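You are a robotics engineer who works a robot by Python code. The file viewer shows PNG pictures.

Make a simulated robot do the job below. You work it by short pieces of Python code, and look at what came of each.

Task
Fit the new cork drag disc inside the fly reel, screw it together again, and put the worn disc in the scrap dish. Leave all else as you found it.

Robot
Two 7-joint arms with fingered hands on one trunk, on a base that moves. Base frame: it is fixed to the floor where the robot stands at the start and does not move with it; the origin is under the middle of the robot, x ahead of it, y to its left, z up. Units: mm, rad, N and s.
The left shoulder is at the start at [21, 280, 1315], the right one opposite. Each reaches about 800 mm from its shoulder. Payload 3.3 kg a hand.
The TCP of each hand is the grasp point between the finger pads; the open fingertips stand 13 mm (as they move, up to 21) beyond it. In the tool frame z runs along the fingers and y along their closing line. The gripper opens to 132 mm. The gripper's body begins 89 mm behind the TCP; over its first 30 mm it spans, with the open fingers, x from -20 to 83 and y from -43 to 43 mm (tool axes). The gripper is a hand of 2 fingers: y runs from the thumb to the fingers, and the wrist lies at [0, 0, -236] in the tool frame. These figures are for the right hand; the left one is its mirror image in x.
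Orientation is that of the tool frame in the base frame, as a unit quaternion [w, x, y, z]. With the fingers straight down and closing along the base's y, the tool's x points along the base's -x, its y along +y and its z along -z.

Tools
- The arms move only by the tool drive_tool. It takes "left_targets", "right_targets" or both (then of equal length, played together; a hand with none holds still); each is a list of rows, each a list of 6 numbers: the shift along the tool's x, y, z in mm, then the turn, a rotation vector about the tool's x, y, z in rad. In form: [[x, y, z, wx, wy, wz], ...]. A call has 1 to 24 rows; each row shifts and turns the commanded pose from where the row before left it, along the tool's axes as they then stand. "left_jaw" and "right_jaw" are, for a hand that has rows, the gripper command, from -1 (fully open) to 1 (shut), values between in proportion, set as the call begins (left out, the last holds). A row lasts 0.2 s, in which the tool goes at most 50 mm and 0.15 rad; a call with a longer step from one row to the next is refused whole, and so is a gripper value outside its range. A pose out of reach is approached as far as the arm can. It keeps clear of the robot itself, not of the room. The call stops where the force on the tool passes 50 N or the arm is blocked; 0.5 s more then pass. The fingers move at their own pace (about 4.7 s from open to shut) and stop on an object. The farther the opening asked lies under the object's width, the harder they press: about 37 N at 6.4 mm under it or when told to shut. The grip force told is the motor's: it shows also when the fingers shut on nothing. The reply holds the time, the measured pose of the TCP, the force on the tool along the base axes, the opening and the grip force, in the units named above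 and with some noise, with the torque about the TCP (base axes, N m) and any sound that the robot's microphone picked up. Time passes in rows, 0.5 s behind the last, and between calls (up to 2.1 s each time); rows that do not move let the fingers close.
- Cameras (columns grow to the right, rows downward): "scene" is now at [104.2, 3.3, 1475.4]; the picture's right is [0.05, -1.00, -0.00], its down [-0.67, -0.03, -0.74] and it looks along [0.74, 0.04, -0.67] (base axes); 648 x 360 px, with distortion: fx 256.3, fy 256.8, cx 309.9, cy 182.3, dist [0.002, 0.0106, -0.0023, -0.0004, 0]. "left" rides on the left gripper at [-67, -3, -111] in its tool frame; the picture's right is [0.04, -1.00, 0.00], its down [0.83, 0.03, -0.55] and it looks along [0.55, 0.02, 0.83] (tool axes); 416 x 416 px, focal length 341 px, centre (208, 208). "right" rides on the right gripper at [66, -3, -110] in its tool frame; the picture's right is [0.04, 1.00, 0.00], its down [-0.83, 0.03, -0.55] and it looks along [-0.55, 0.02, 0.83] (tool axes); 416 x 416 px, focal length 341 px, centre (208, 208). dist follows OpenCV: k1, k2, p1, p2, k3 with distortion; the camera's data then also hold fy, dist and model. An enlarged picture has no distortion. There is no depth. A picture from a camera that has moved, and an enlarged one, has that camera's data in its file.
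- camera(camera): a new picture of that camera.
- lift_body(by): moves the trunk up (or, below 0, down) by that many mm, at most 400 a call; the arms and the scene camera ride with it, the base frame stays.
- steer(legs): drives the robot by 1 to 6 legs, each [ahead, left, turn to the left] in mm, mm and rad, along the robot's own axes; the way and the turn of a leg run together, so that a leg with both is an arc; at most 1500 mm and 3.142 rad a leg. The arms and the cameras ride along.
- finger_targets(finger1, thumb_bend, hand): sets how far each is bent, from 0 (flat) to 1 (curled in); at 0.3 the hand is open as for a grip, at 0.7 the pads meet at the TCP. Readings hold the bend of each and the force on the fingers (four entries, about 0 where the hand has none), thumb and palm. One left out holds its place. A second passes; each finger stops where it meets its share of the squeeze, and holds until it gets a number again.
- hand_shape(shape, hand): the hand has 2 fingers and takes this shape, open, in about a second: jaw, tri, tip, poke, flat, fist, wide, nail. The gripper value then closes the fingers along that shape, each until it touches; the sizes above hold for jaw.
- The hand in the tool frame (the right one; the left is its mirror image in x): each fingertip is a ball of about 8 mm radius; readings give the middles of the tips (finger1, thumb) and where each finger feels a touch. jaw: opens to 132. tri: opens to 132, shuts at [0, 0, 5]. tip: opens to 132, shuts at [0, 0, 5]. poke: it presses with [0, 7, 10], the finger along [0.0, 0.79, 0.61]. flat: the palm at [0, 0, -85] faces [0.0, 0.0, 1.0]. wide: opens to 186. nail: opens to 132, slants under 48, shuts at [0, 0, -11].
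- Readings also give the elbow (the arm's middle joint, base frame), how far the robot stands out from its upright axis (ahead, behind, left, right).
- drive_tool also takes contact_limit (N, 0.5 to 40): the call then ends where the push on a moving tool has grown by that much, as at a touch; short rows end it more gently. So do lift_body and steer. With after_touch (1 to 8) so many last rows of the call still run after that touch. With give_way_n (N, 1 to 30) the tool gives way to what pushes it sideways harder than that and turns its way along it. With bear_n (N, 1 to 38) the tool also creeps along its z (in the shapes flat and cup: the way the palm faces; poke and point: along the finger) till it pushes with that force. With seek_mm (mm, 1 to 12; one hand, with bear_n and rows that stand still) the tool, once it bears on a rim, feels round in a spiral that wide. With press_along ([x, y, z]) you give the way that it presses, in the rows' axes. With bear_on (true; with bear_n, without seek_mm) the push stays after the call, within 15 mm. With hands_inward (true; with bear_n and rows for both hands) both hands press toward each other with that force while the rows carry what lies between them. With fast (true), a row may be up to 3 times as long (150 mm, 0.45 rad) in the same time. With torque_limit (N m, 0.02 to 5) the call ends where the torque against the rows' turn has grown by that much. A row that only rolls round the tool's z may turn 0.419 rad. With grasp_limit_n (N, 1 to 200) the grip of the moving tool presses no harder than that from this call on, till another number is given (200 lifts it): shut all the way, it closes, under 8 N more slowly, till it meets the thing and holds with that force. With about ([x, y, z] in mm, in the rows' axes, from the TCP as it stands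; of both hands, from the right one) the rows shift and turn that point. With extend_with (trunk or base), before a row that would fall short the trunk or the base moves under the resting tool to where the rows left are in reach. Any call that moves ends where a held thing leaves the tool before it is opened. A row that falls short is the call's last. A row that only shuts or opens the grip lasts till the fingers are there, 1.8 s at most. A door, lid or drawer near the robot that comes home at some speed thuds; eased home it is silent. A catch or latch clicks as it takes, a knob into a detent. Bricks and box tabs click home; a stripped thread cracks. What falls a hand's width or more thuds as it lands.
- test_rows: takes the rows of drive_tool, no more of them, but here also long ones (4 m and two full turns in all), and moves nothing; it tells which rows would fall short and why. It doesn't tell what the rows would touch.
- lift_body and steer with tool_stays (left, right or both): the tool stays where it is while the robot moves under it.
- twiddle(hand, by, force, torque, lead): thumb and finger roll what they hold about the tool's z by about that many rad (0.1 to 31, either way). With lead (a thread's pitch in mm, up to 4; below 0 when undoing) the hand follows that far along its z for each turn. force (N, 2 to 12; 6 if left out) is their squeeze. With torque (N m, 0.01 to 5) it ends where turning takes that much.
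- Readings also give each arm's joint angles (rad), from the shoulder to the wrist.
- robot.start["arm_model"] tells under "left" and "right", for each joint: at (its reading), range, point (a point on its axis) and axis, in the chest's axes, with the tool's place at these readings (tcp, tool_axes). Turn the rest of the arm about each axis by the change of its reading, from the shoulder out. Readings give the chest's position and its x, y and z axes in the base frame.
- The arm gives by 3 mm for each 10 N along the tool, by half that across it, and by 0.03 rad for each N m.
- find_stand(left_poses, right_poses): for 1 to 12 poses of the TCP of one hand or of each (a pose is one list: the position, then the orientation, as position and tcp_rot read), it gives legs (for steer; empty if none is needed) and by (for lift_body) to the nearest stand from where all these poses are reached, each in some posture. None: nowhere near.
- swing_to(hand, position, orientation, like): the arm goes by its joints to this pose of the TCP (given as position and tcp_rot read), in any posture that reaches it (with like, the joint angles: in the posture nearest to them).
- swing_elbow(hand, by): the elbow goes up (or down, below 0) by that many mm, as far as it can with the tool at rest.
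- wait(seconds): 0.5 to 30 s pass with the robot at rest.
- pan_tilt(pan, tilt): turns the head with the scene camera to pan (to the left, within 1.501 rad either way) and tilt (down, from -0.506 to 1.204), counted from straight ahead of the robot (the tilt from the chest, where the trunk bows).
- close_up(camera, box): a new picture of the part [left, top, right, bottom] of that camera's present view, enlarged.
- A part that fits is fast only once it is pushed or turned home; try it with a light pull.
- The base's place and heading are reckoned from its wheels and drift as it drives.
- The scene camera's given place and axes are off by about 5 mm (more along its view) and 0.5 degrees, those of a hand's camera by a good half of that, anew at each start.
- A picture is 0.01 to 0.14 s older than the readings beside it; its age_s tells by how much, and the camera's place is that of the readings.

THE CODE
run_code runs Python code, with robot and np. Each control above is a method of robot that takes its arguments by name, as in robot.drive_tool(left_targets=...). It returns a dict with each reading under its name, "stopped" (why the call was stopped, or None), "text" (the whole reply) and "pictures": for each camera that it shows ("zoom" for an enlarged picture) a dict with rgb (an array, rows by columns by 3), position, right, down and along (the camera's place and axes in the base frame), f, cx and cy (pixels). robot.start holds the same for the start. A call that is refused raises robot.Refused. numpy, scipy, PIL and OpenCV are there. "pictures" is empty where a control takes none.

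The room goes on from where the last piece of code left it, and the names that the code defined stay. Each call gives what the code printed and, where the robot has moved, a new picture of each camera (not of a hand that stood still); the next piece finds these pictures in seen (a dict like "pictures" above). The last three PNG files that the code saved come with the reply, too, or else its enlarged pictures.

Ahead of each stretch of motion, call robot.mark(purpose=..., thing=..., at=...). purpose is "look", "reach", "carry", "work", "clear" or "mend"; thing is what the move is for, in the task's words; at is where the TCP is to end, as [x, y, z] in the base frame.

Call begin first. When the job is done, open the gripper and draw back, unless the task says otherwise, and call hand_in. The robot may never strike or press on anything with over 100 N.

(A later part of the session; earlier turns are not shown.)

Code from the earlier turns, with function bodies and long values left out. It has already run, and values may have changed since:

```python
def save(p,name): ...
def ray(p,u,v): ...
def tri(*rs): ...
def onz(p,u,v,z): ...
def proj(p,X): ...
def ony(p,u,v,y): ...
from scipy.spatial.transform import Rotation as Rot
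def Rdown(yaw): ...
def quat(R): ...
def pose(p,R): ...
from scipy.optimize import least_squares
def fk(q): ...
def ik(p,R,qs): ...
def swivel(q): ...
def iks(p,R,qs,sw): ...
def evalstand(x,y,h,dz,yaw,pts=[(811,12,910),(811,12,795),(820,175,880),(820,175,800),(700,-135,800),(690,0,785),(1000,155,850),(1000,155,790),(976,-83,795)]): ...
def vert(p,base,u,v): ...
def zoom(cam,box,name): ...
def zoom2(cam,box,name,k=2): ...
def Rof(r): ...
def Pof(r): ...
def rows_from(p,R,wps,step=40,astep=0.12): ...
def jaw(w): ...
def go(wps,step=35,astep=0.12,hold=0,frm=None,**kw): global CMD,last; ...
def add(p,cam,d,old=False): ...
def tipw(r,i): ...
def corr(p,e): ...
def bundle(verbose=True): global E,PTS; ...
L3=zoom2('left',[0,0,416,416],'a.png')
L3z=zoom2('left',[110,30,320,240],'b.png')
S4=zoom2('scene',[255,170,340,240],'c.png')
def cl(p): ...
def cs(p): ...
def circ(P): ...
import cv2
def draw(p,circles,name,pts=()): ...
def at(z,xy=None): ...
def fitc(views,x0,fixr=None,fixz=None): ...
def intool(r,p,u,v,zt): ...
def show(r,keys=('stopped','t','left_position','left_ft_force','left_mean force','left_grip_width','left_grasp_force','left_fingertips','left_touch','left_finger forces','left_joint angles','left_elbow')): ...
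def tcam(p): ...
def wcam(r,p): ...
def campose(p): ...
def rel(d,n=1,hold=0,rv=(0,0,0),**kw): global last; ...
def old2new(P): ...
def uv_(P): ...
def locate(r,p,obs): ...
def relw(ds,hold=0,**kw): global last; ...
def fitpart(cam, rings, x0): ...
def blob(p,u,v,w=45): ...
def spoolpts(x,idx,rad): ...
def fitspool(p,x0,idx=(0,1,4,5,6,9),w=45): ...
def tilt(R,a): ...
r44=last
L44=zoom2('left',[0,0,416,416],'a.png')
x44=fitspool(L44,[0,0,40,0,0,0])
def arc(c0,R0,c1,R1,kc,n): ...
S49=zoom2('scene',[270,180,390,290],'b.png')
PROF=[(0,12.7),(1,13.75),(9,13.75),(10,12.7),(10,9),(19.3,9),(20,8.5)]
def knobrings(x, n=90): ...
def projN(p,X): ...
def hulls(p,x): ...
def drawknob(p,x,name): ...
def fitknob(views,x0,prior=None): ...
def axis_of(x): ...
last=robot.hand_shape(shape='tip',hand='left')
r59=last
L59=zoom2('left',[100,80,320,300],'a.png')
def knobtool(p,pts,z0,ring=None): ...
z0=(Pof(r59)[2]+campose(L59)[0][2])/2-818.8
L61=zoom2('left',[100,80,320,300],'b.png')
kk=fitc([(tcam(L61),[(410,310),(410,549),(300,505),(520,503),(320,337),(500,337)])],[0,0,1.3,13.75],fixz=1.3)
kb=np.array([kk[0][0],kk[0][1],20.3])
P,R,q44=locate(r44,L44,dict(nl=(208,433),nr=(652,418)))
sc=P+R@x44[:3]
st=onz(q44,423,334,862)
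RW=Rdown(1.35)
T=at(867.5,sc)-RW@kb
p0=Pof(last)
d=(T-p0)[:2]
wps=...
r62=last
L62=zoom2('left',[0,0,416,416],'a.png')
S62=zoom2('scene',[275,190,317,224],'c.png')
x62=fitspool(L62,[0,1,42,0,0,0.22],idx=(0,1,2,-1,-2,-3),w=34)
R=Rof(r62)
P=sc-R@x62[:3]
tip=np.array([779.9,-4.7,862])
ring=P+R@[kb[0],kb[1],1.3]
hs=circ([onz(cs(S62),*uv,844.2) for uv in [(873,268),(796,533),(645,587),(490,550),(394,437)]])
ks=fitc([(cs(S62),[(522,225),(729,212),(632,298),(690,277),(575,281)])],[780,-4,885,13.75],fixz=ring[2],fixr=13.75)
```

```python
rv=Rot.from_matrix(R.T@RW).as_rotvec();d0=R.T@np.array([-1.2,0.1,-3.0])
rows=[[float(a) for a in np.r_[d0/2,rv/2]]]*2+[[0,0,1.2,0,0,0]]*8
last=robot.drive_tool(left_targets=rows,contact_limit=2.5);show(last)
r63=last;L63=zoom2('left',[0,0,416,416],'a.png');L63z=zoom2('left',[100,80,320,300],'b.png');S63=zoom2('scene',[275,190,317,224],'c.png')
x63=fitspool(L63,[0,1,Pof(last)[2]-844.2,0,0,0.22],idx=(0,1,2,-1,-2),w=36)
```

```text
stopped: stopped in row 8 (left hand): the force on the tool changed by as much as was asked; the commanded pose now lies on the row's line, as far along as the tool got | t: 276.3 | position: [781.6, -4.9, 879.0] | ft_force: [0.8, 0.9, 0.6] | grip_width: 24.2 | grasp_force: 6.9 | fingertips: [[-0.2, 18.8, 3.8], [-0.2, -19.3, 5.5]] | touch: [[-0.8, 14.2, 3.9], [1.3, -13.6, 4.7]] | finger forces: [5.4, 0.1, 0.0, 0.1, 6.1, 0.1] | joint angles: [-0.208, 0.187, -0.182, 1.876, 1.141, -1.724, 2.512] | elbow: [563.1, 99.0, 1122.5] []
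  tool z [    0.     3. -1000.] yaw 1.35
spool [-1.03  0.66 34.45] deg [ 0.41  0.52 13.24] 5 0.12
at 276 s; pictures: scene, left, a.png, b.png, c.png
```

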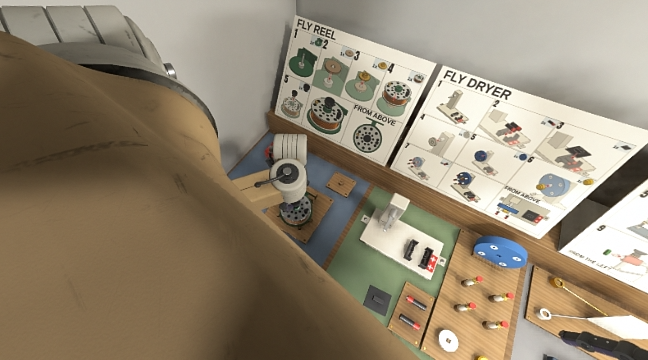

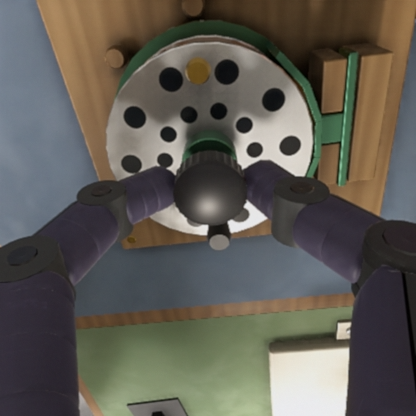

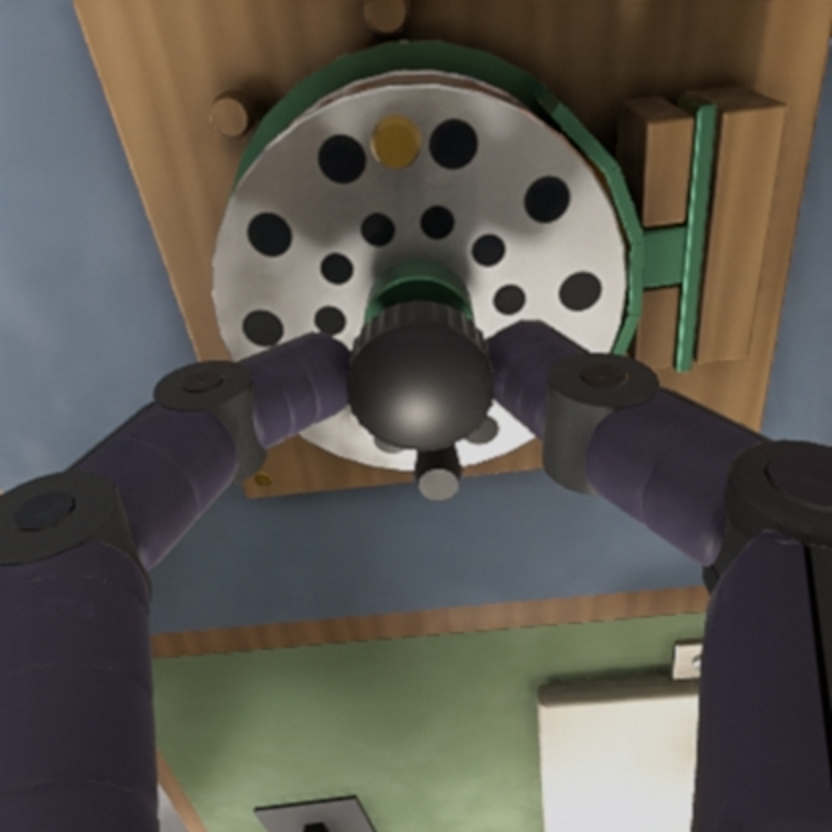

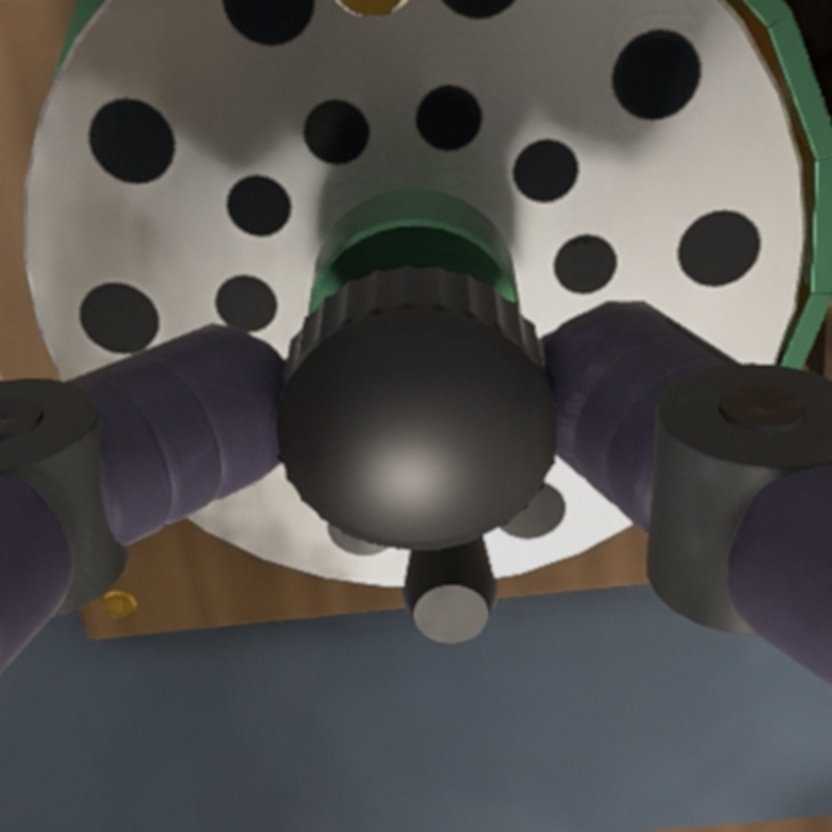

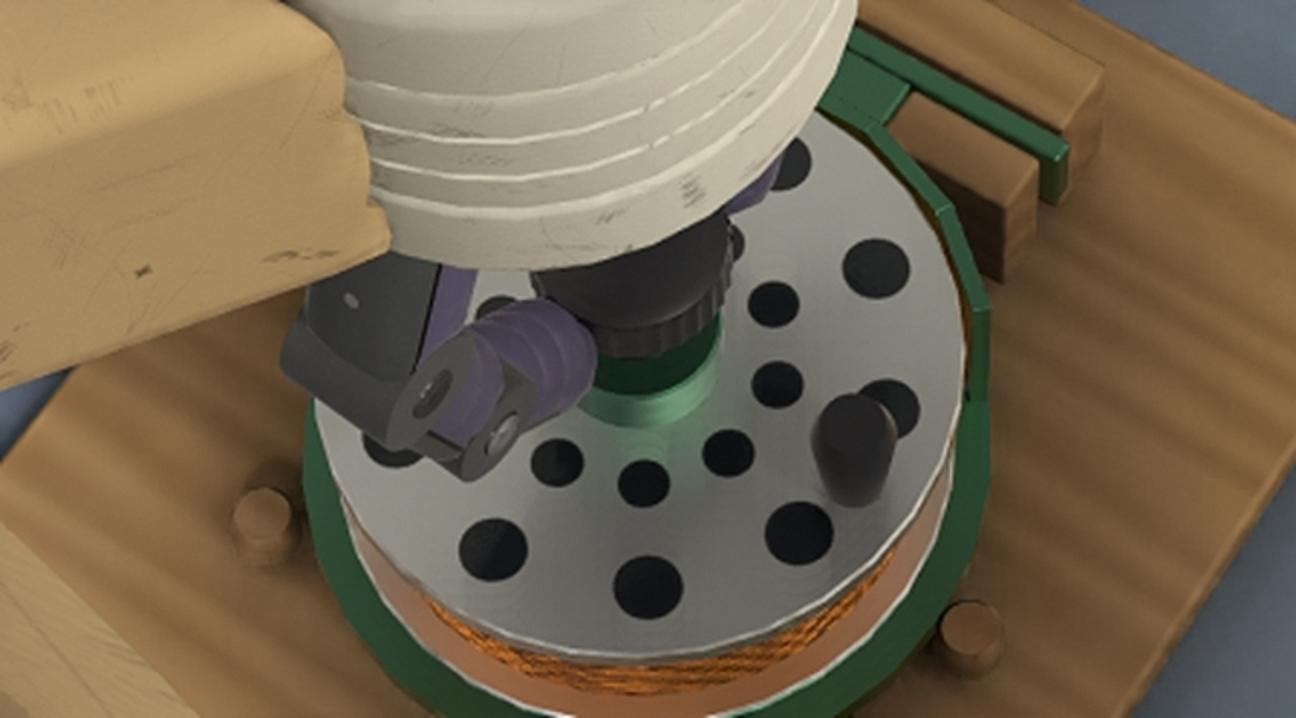

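```python
robot.mark(purpose='work',thing='fly reel knob',at=at(874.5).tolist())
last=robot.drive_tool(left_targets=[[0,0,0,0,0,0]]+[[0,0,0,0,0,0.12]]+[[0,0,0,0,0,0.24]]*14,bear_n=2.5,about=[-0.5,0.5,0]);show(last);print(last['left_moment'])
r64=last;L64=zoom2('left',[0,0,416,416],'a.png');L64z=zoom2('left',[100,80,320,300],'b.png');S64=zoom2('scene',[275,190,317,224],'c.png')
```

```text
t: 280.0 | position: [778.9, -5.0, 877.6] | ft_force: [-0.9, 0.3, 2.7] | grip_width: 23.9 | grasp_force: 5.8 | fingertips: [[-0.5, 20.2, 5.2], [-0.2, -19.3, 5.5]] | touch: [[0.3, 14.1, 4.1], [0.7, -13.3, 5.5]] | finger forces: [5.1, 0.1, 0.0, 0.0, 6.4, 0.0] | joint angles: [-0.274, -0.101, 0.326, 1.95, -0.098, -1.651, -0.297] | elbow: [512.3, 45.9, 1116.6] []
  tool z [    5.     3. -1000.] yaw -2.134
[-0.03, 0.03, 0.04]
at 280 s; pictures: scene, left, a.png, b.png, c.png
```

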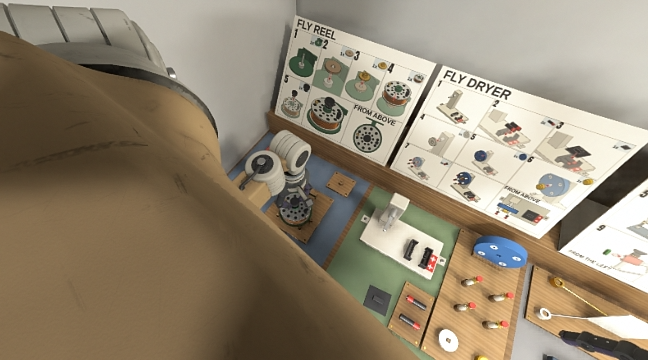

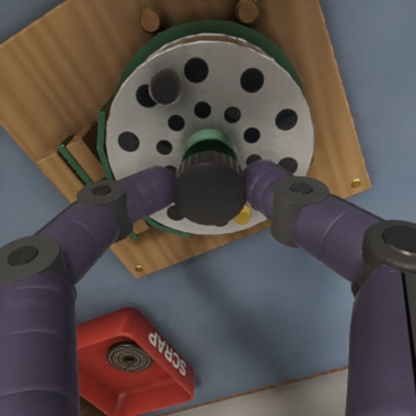

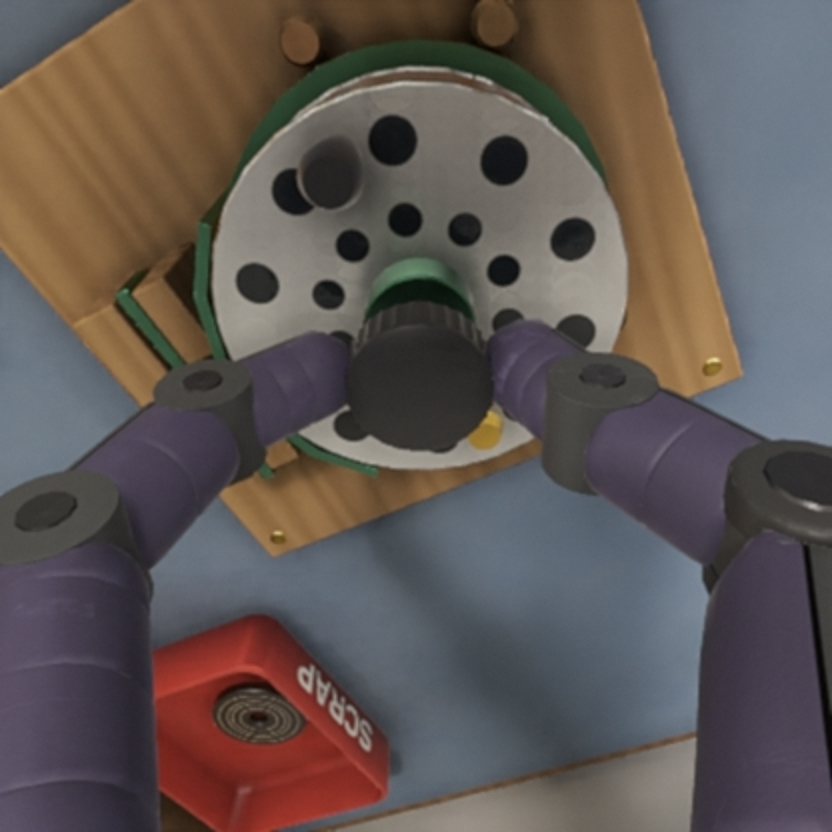

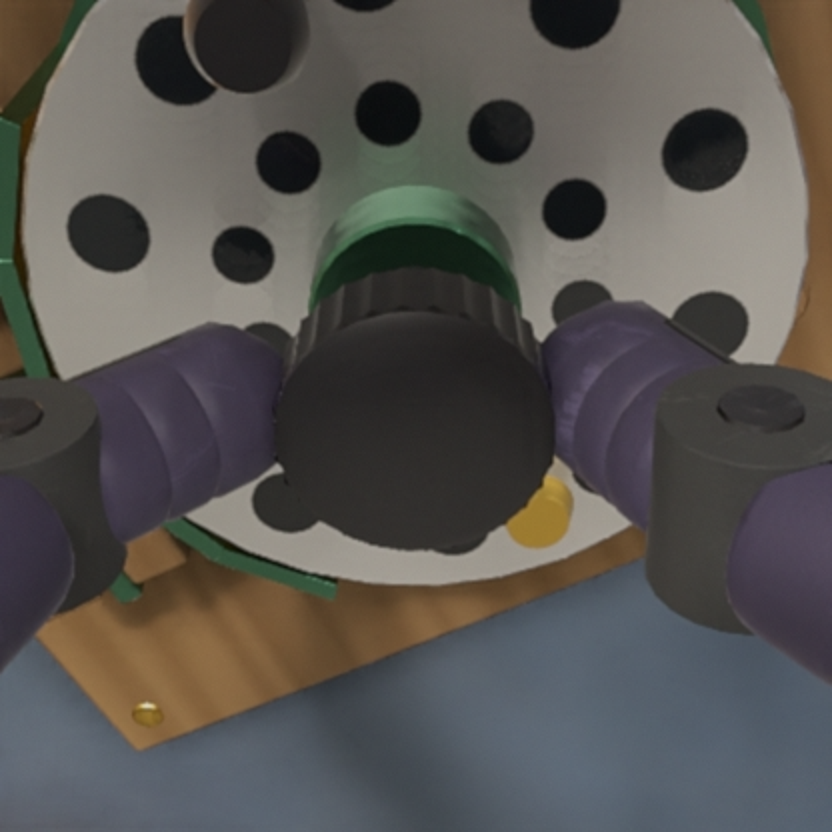

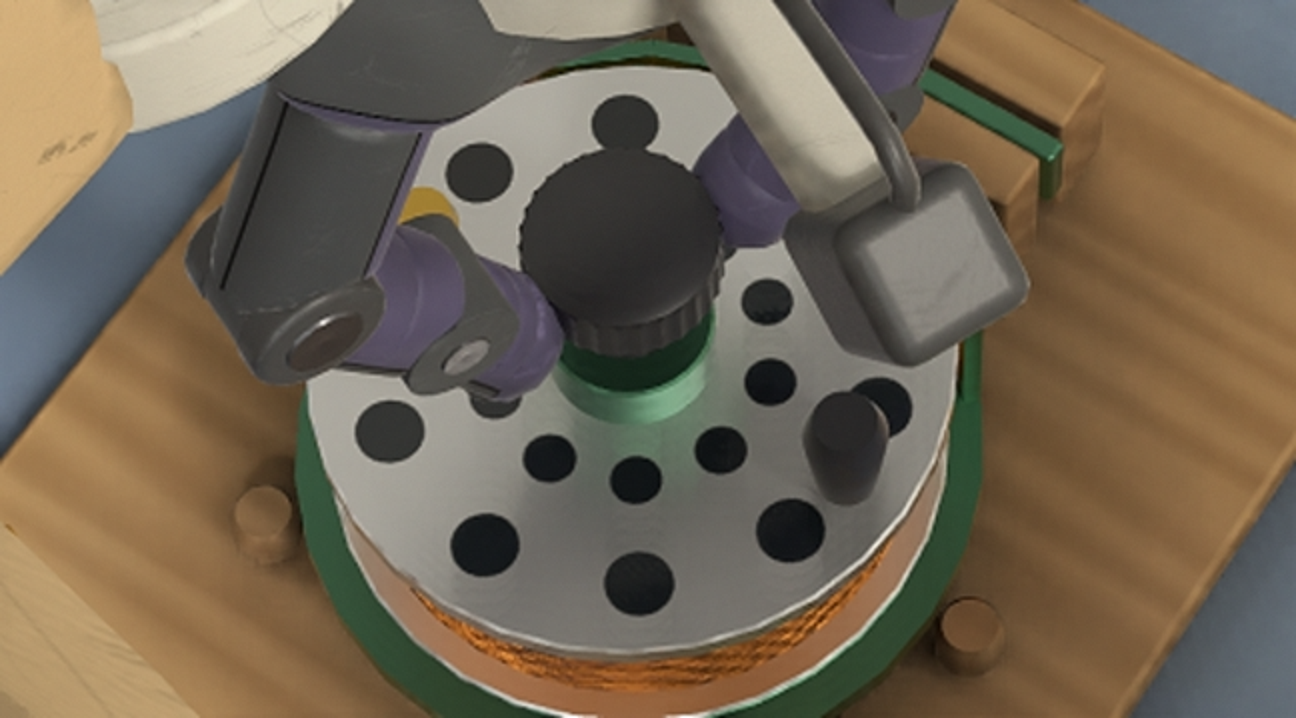

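```python
x64=fitspool(L64,[-1,0.6,34,0,0,-0.13],idx=(0,1,2,-2),w=30)
last=robot.twiddle(hand='left',by=12.6,lead=1.0);show(last);print(last['text'][-160:])
r65=last;L65=zoom2('left',[0,0,416,416],'a.png');L65z=zoom2('left',[100,80,320,300],'b.png');S65=zoom2('scene',[275,190,317,224],'c.png')
```

```text
spool [-1.76  0.57 33.63] deg [ 0.38 -0.71 -5.91] 4 0.11
t: 322.2 | position: [780.5, -5.0, 874.3] | ft_force: [1.1, 0.1, -0.7] | mean force: [-0.15, 0.51, 0.17] | grip_width: 33.7 | grasp_force: 0.1 | fingertips: [[-0.2, 24.9, 5.8], [-0.6, -25.5, 5.3]] | finger forces: [0.1, 0.0, 0.0, 0.0, 0.1, 0.0] | joint angles: [-0.286, -0.031, 0.173, 1.932, 0.295, -1.635, -0.562] | elbow: [514.1, 67.0, 1120.6] []
  tool z [    7.    -1. -1000.] yaw -2.172
07.0]
chest axes: [[0.8733, -0.4871, -0.0032], [0.4871, 0.8734, 0.0001], [0.0028, -0.0017, 1.0]]
head pan, tilt: [0.93, 1.021]
fingers rolled: 12.601
strokes: 6
at 322 s; pictures: scene, left, a.png, b.png, c.png
```

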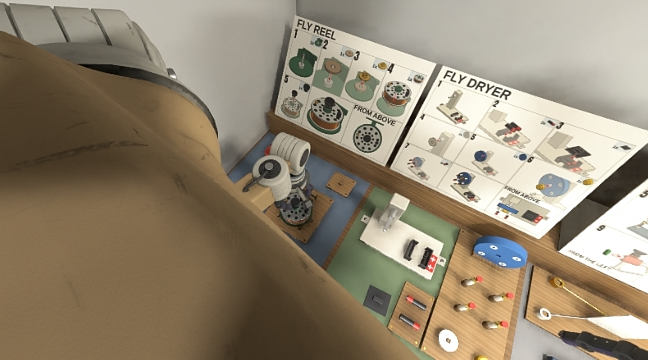

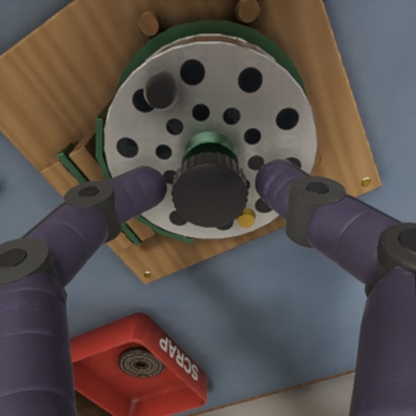

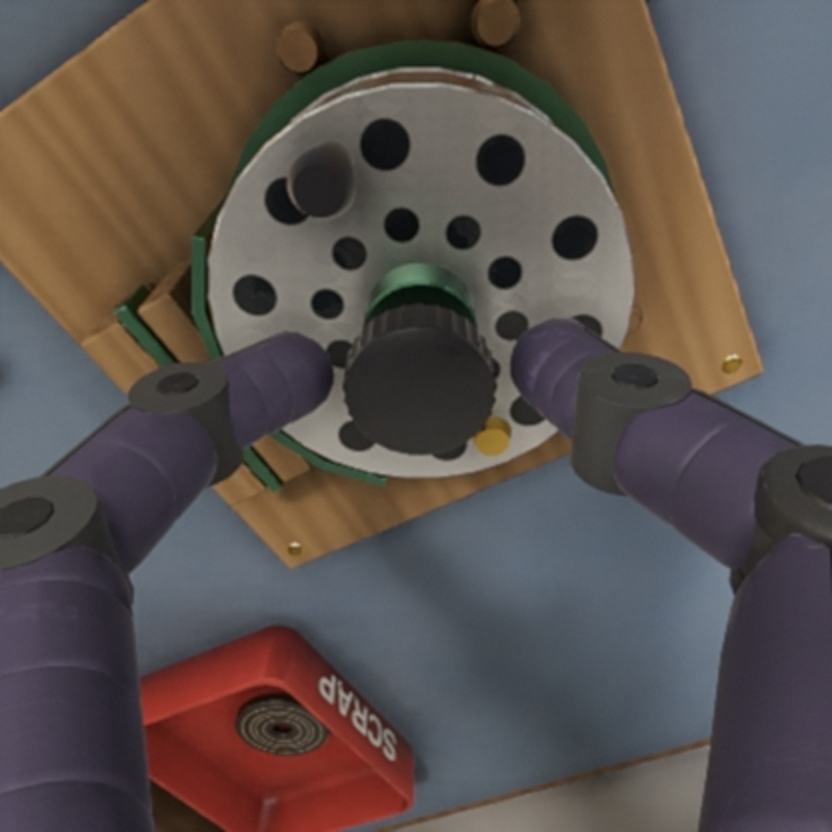

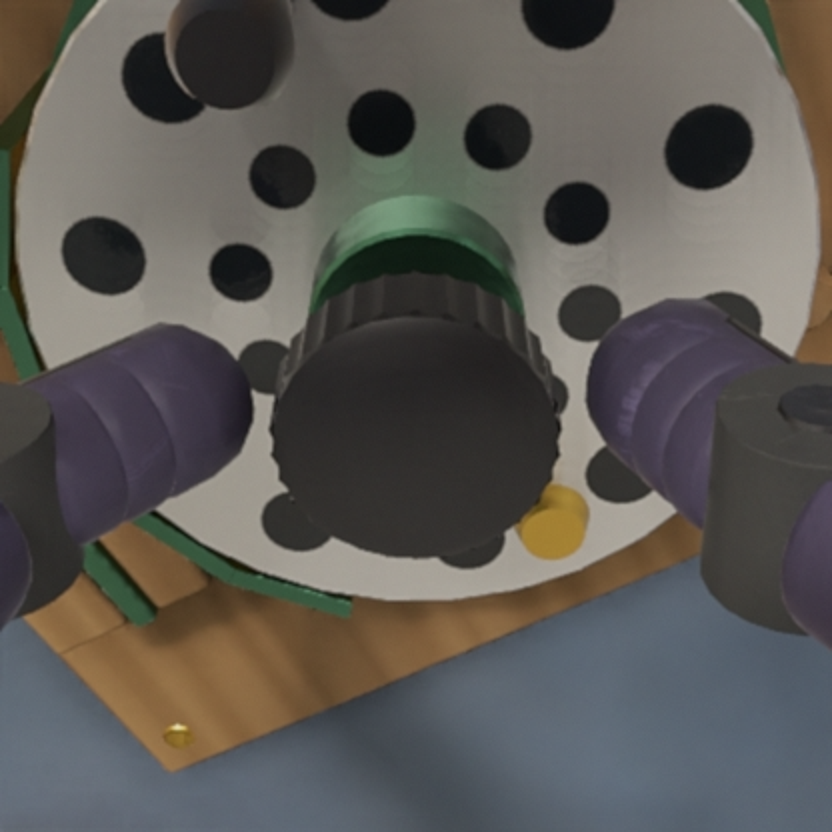

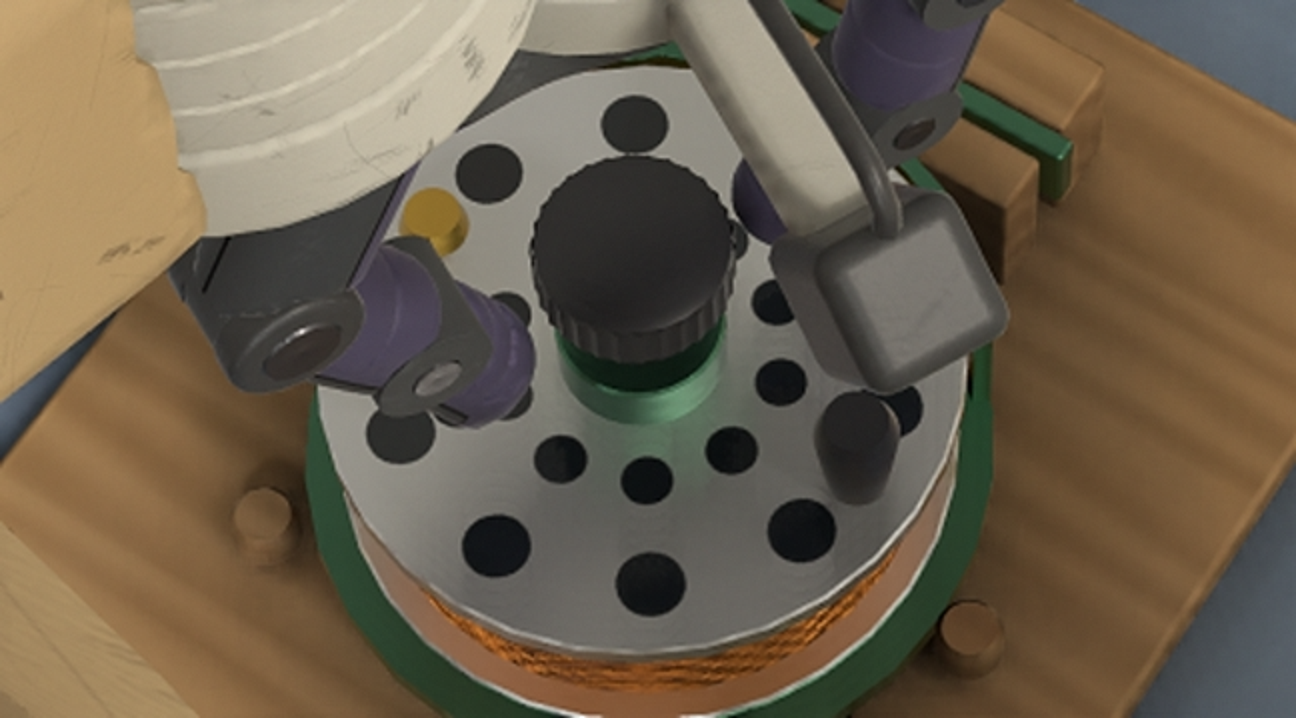

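```python
def knob_h(S,holes,ring):
    c=circ([onz(cs(S),*uv,844.2) for uv in holes])[0]
    s=least_squares(lambda z:[np.linalg.norm(onz(cs(S),*uv,z[0])[:2]-c)-z[1] for uv in ring],[875,13.8]);return c,s.x
print('now',knob_h(S65,[(635,124),(489,173),(400,436),(496,545),(650,584),(801,530)],[(530,247),(737,245),(633,155),(635,334)]))
print('before',knob_h(S64,[(625,123),(479,172),(390,431),(485,544),(639,583),(790,530)],[(519,240),(725,238),(622,149),(624,328)]))
print('start',knob_h(S4,[(621,261),(740,330),(631,485),(555,467),(508,412),(507,343),(550,286),(704,458)],[(572,324),(671,322),(621,280),(622,366)]))
last=robot.twiddle(hand='left',by=14,lead=1.0,force=8,torque=0.18);show(last);print(last['text'][-200:])
r66=last;L66=zoom2('left',[0,0,416,416],'a.png');L66z=zoom2('left',[100,80,320,300],'b.png');S66=zoom2('scene',[275,190,317,224],'c.png')
```

```text
now (array([781.19,  -5.41]), array([876.83,  13.89]))
before (array([780.35,  -4.35]), array([878.3 ,  13.83]))
start (array([781.21,  -4.27]), array([874.85,  13.7 ]))
t: 385.1 | position: [791.7, 2.1, 872.9] | ft_force: [-0.9, -0.2, 0.6] | mean force: [0.13, 0.73, -0.85] | grip_width: 35.6 | grasp_force: 0.0 | fingertips: [[-0.5, 27.6, 4.4], [0.0, -24.5, 3.7]] | touch: [[2.3, 20.3, 6.0], None] | finger forces: [1.1, 0.0, 0.0, 0.1, 0.1, 0.1] | joint angles: [-0.082, -0.199, 0.733, 1.834, -1.129, -1.682, -2.423] | elbow: [546.7, 9.6, 1117.7] []
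  tool z [   20.    14. -1000.] yaw 1.408
8.0]
chest position: [417.4, -197.6, 1406.6]
chest axes: [[0.8734, -0.4871, -0.0033], [0.4871, 0.8734, 0.0001], [0.0028, -0.0017, 1.0]]
head pan, tilt: [0.93, 1.021]
fingers rolled: 13.998
strokes: 10
at 385 s; pictures: scene, left, a.png, b.png, c.png
```

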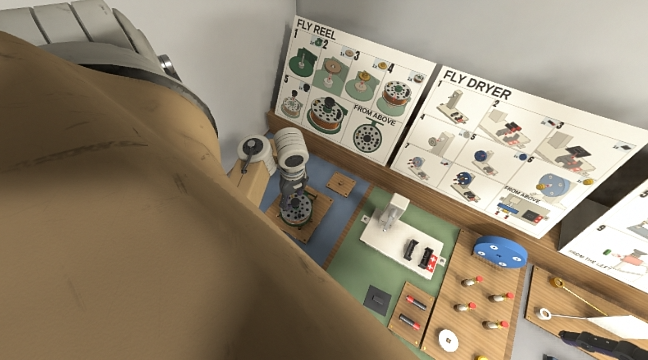

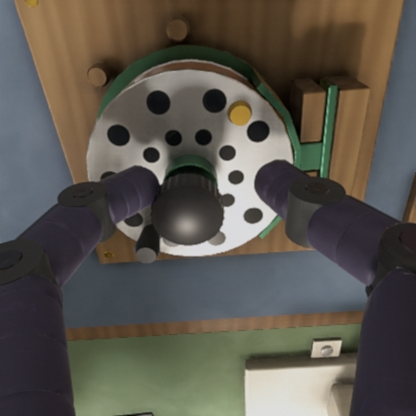

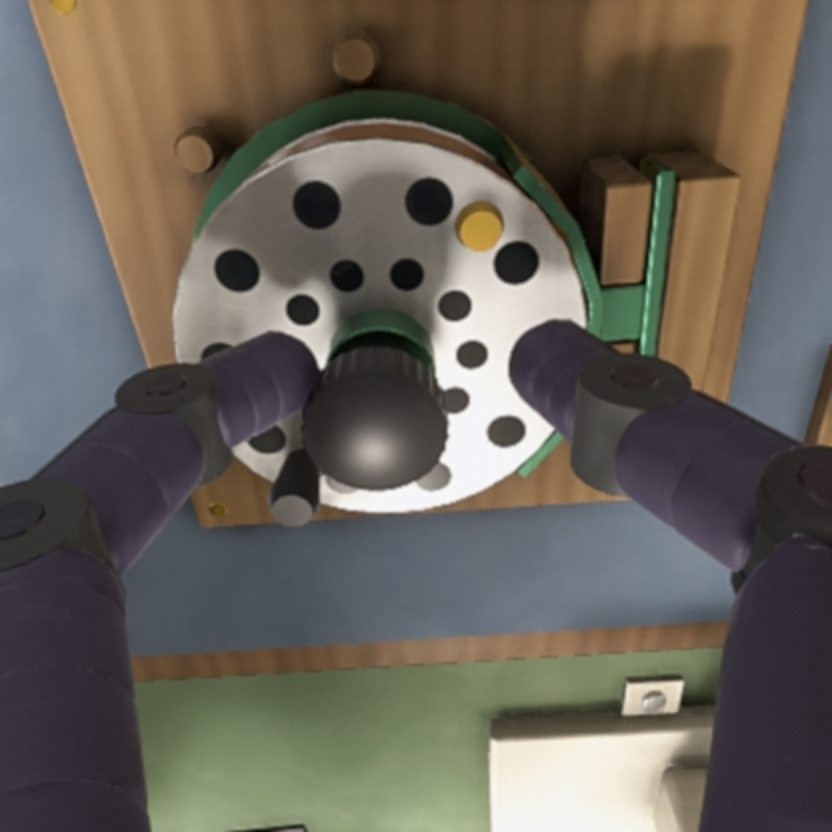

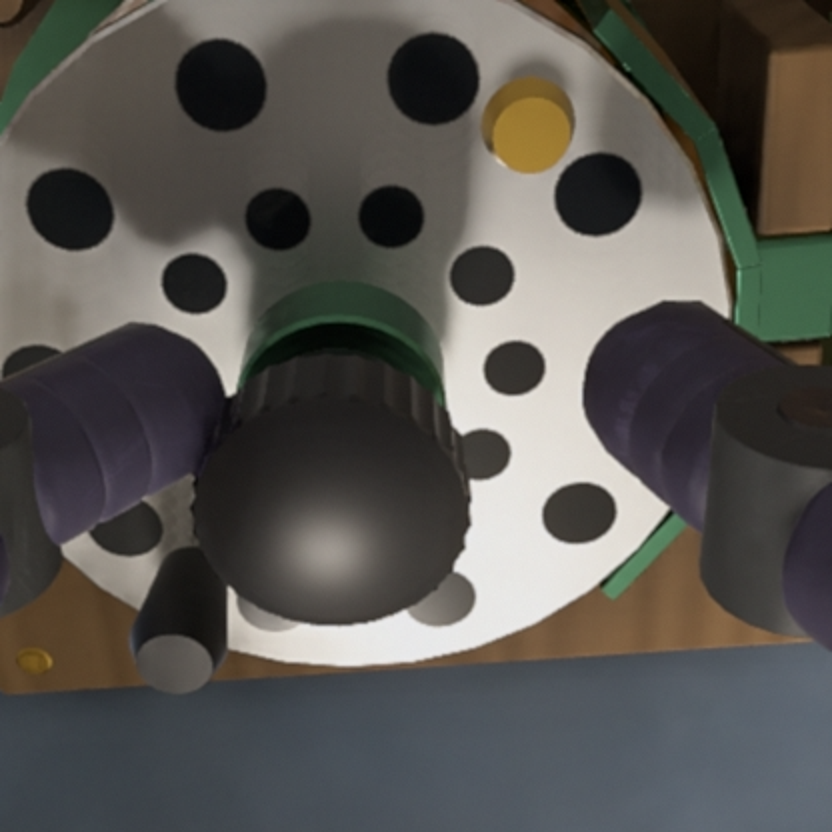

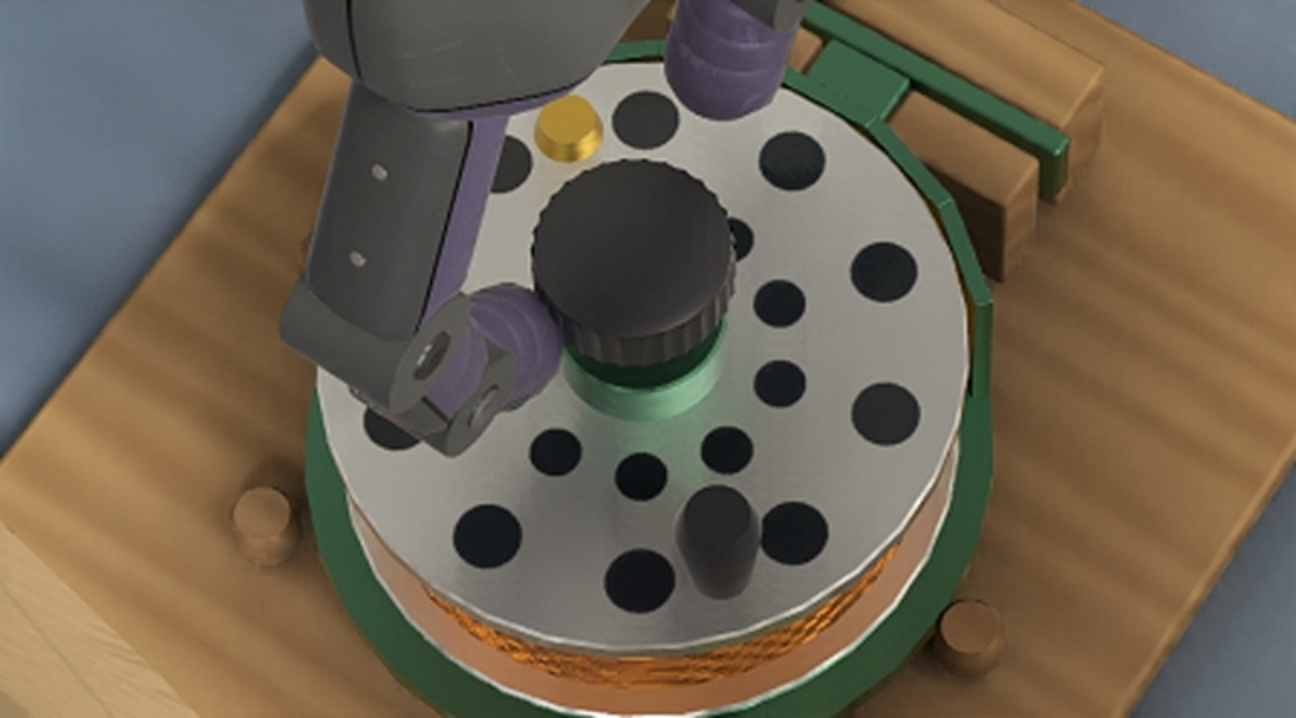

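```python
print('now',knob_h(S66,[(645,120),(792,160),(883,271),(885,413),(793,532),(640,580),(487,535)],[(531,248),(737,247),(633,158),(636,337)]))
x66=fitspool(L66,[8,9,28.5,0,0,-0.32],idx=(0,1,2,-1),w=32)
x65=fitspool(L65,[-1,0.6,31,0,0,-0.15],idx=(0,1,2,-2),w=32)
def knob_hl(p,x,ring):
    n=Rot.from_rotvec([x[3],x[4],0]).apply([0,0,-1.]);cam=tcam(p)
    def f(z):
        c=x[:3]+z[0]*n;out=[]
        for uv in ring:
            o,d=ray(cam,*uv);out.append(np.linalg.norm(o+d*((c-o)@n)/(d@n)-c)-z[1])
        return out
    s=least_squares(f,[30,13.8]);return s.x,s.fun
x3=fitspool(L3,[0,0,54,0,0,0],idx=(0,1,2,-1,-3,-4),w=30)
print('hand start',knob_hl(L3z,x3,[(281,520),(540,512),(410,632),(410,401)]))
print('hand before',knob_hl(L65z,x65,[(271,437),(561,428),(416,317),(416,558)]))
print('hand now',knob_hl(L66z,x66,[(192,515),(472,505),(335,399),(330,625)]))
print(Rof(r66)@Rot.from_rotvec([x66[3],x66[4],0]).apply([0,0,1000.]),Pof(r66)+Rof(r66)@x66[:3])
print(r66['text'][:700])
```

```text
now (array([781.69,  -5.44]), array([874.65,  13.89]))
spool [ 7.14  9.21 29.51] deg [ -0.03  -2.02 -17.15] 4 0.16
spool [-2.    0.35 29.88] deg [ 0.71 -0.38 -8.37] 4 0.12
spool [-4.22  6.81 50.9 ] deg [ 25.25  -1.14 -10.63] 2 0.0
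hand start (array([137.26,  98.69]), array([0., 0., 0., 0.]))
hand before (array([32.83, 13.55]), array([-0.04,  0.31, -0.16, -0.11]))
hand now (array([30.06, 14.14]), array([ 0.11, -0.26,  0.11,  0.04]))
[  24.77   48.87 -998.5 ] [782.04  -3.04 843.12]
t: 385.1
left_position: [791.7, 2.1, 872.9]
left_tcp_rot: [0.012, -0.647, 0.762, -0.001]
left_ft_force: [-0.9, -0.2, 0.6]
left_mean force: [0.13, 0.73, -0.85]
left_moment: [0.0, 0.0, -0.03]
left_grip_width: 35.6
left_grasp_force: 0.0
left_shape: tip
left_bend: [0.58, 0.6]
left_finger forces: [1.1, 0.0, 0.0, 0.1, 0.1, 0.1]
left_fingertips: [[-0.5, 27.6, 4.4], [0.0, -24.5, 3.7]]
left_touch: [[2.3, 20.3, 6.0], -]
left_joint angles: [-0.082, -0.199, 0.733, 1.834, -1.129, -1.682, -2.423]
left_elbow: [546.7, 9.6, 1117.7]
right_position: [603.0, -557.8, 1137.7]
right_tcp_rot: [0.0, 0.252, 0.968, 0.0]
right_ft_force: [0.4, -0.7, -0.4]
right_mean force: [0.03, 0.06, -0.07]
right_moment: [-0.01, -0.02
at 385 s; pictures: none, as the robot has not moved
```

```python
P,R,q=locate(r66,L66,dict(nr=(218,510)))
kx=circ([onz(q,*uv,874.4) for uv in [(192,515),(472,505),(335,399),(330,625)]]);print(kx)
robot.mark(purpose='work',thing='fly reel knob',at=at(875,kx[0]).tolist())
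go([(at(875,kx[0]),Rdown(1.75))],step=4,frm=(P,R))
r67=last;L67=zoom2('left',[0,0,416,416],'a.png');L67z=zoom2('left',[100,80,320,300],'b.png');S67=zoom2('scene',[272,190,322,230],'c.png')
```

```text
located [791.94   0.7  873.59] [ 0.02 -0.81  0.61 -0.28  0.14  0.2 ] rms 0.56
(array([767.58, -25.71]), 29.72, 0.88)
t: 387.4 | position: [767.1, -26.1, 873.9] | ft_force: [2.0, -0.9, 0.0] | grip_width: 33.1 | grasp_force: 0.0 | fingertips: [[-0.6, 23.8, 5.2], [0.2, -26.5, 4.9]] | touch: [None, [-5.6, -23.8, 4.7]] | finger forces: [0.0, 0.0, 0.1, 0.1, 2.3, 0.1] | joint angles: [-0.194, -0.216, 0.55, 1.92, -0.899, -1.67, -2.142] | elbow: [518.3, 12.3, 1119.2] []
  tool z [    5.     3. -1000.] yaw 1.748
at 387 s; pictures: scene, left, a.png, b.png, c.png
```

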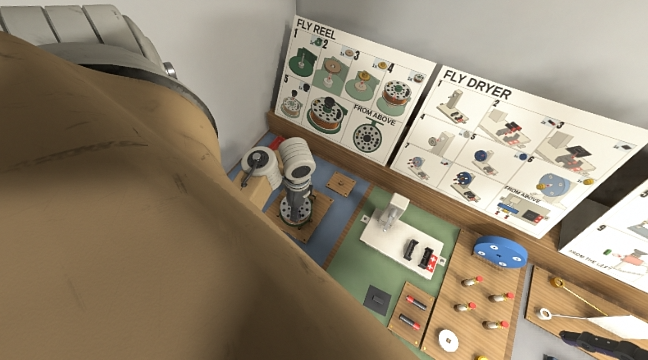

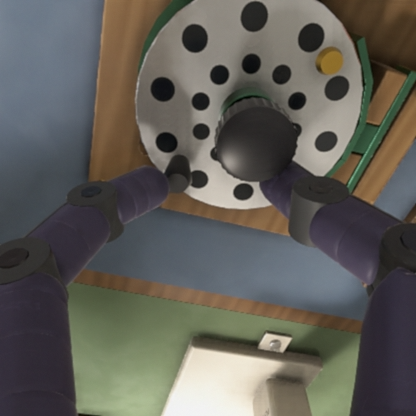

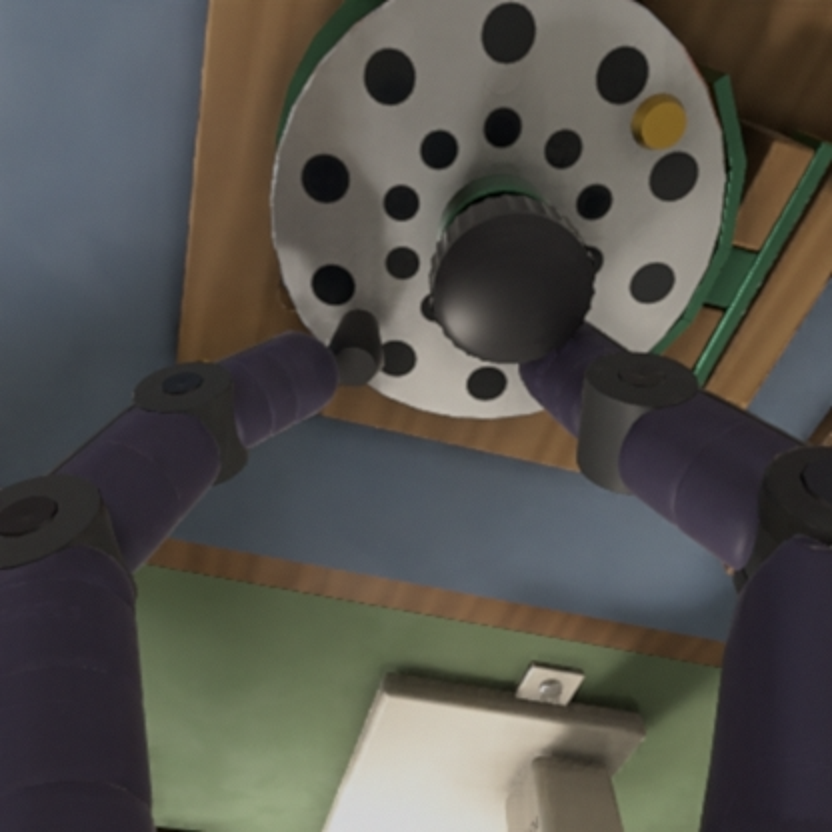

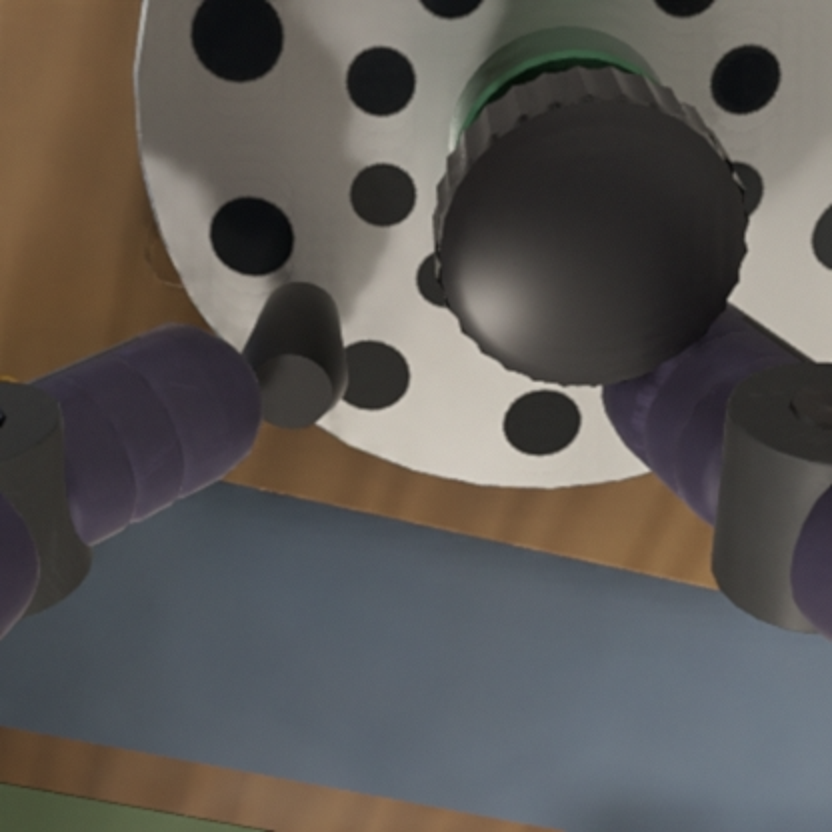

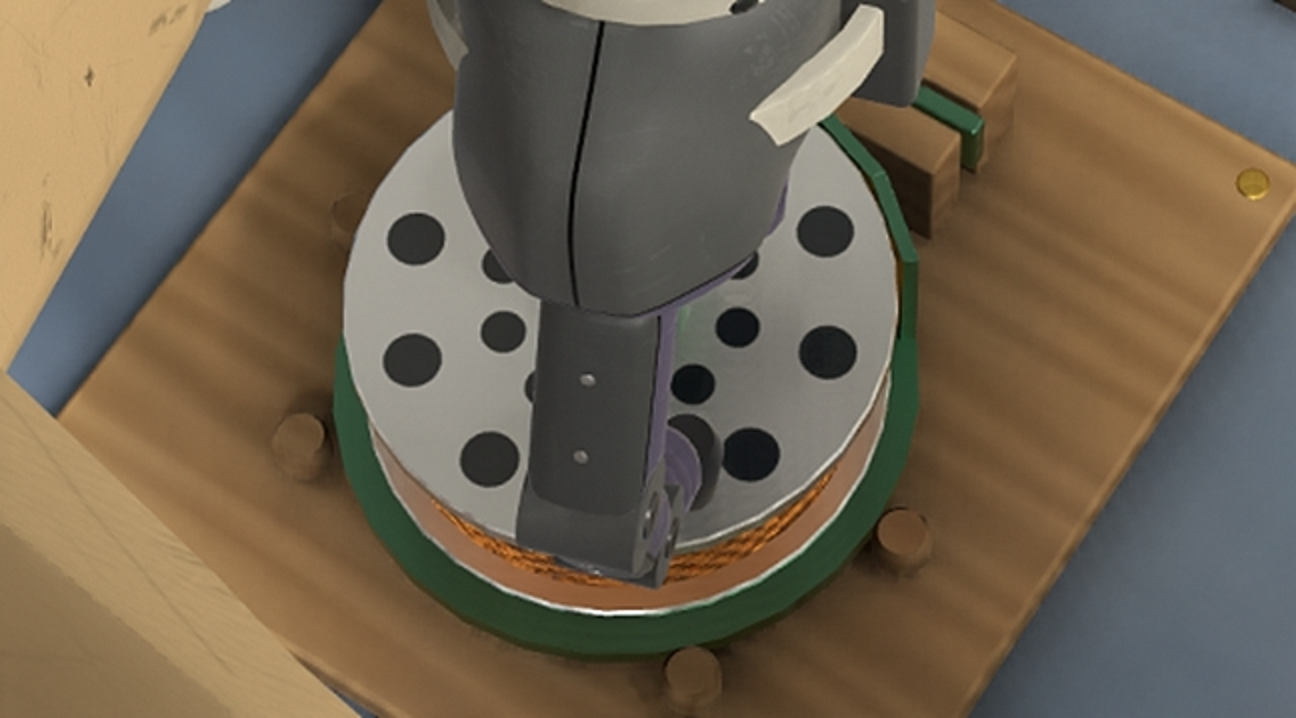

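```python
AXY=np.array([781.3,-5.2])
P,R,q=locate(r67,L67,{})
robot.mark(purpose='mend',thing='fly reel knob',at=at(875).tolist())
go([(P+R@[0,-5,-3],R,3),(P+R@[-5,-14,-3],R,4),(at(875),R,4)],frm=(P,R))
r68=last;L68=zoom2('left',[0,0,416,416],'a.png');L68z=zoom2('left',[100,80,320,300],'b.png');S68=zoom2('scene',[275,190,317,224],'c.png')
x68=fitspool(L68,[0,0,31,0,0,0.02],idx=(0,1,2,-1,-2),w=32)
print(Rof(r68)@Rot.from_rotvec([x68[3],x68[4],0]).apply([0,0,1000.]),Pof(r68)+Rof(r68)@x68[:3])
```

```text
located [767.75 -25.57 874.42] [0. 0. 0. 0. 0. 0.] rms 0.0
t: 389.6 | position: [782.2, -3.7, 875.4] | ft_force: [0.8, -0.2, -0.6] | grip_width: 32.5 | grasp_force: 0.1 | fingertips: [[-0.6, 23.8, 5.2], [-0.8, -25.2, 5.7]] | finger forces: [0.0, 0.1, 0.1, 0.0, 0.1, 0.1] | joint angles: [-0.157, -0.215, 0.634, 1.902, -0.826, -1.672, -2.293] | elbow: [527.5, 11.5, 1117.3] []
  tool z [    4.     2. -1000.] yaw 1.748
spool [-1.45  1.6  33.09] deg [ 1.83 -1.27  2.97] 3 0.0
[  31.62   29.27 -999.07] [780.5   -2.49 842.31]
at 390 s; pictures: scene, left, a.png, b.png, c.png
```

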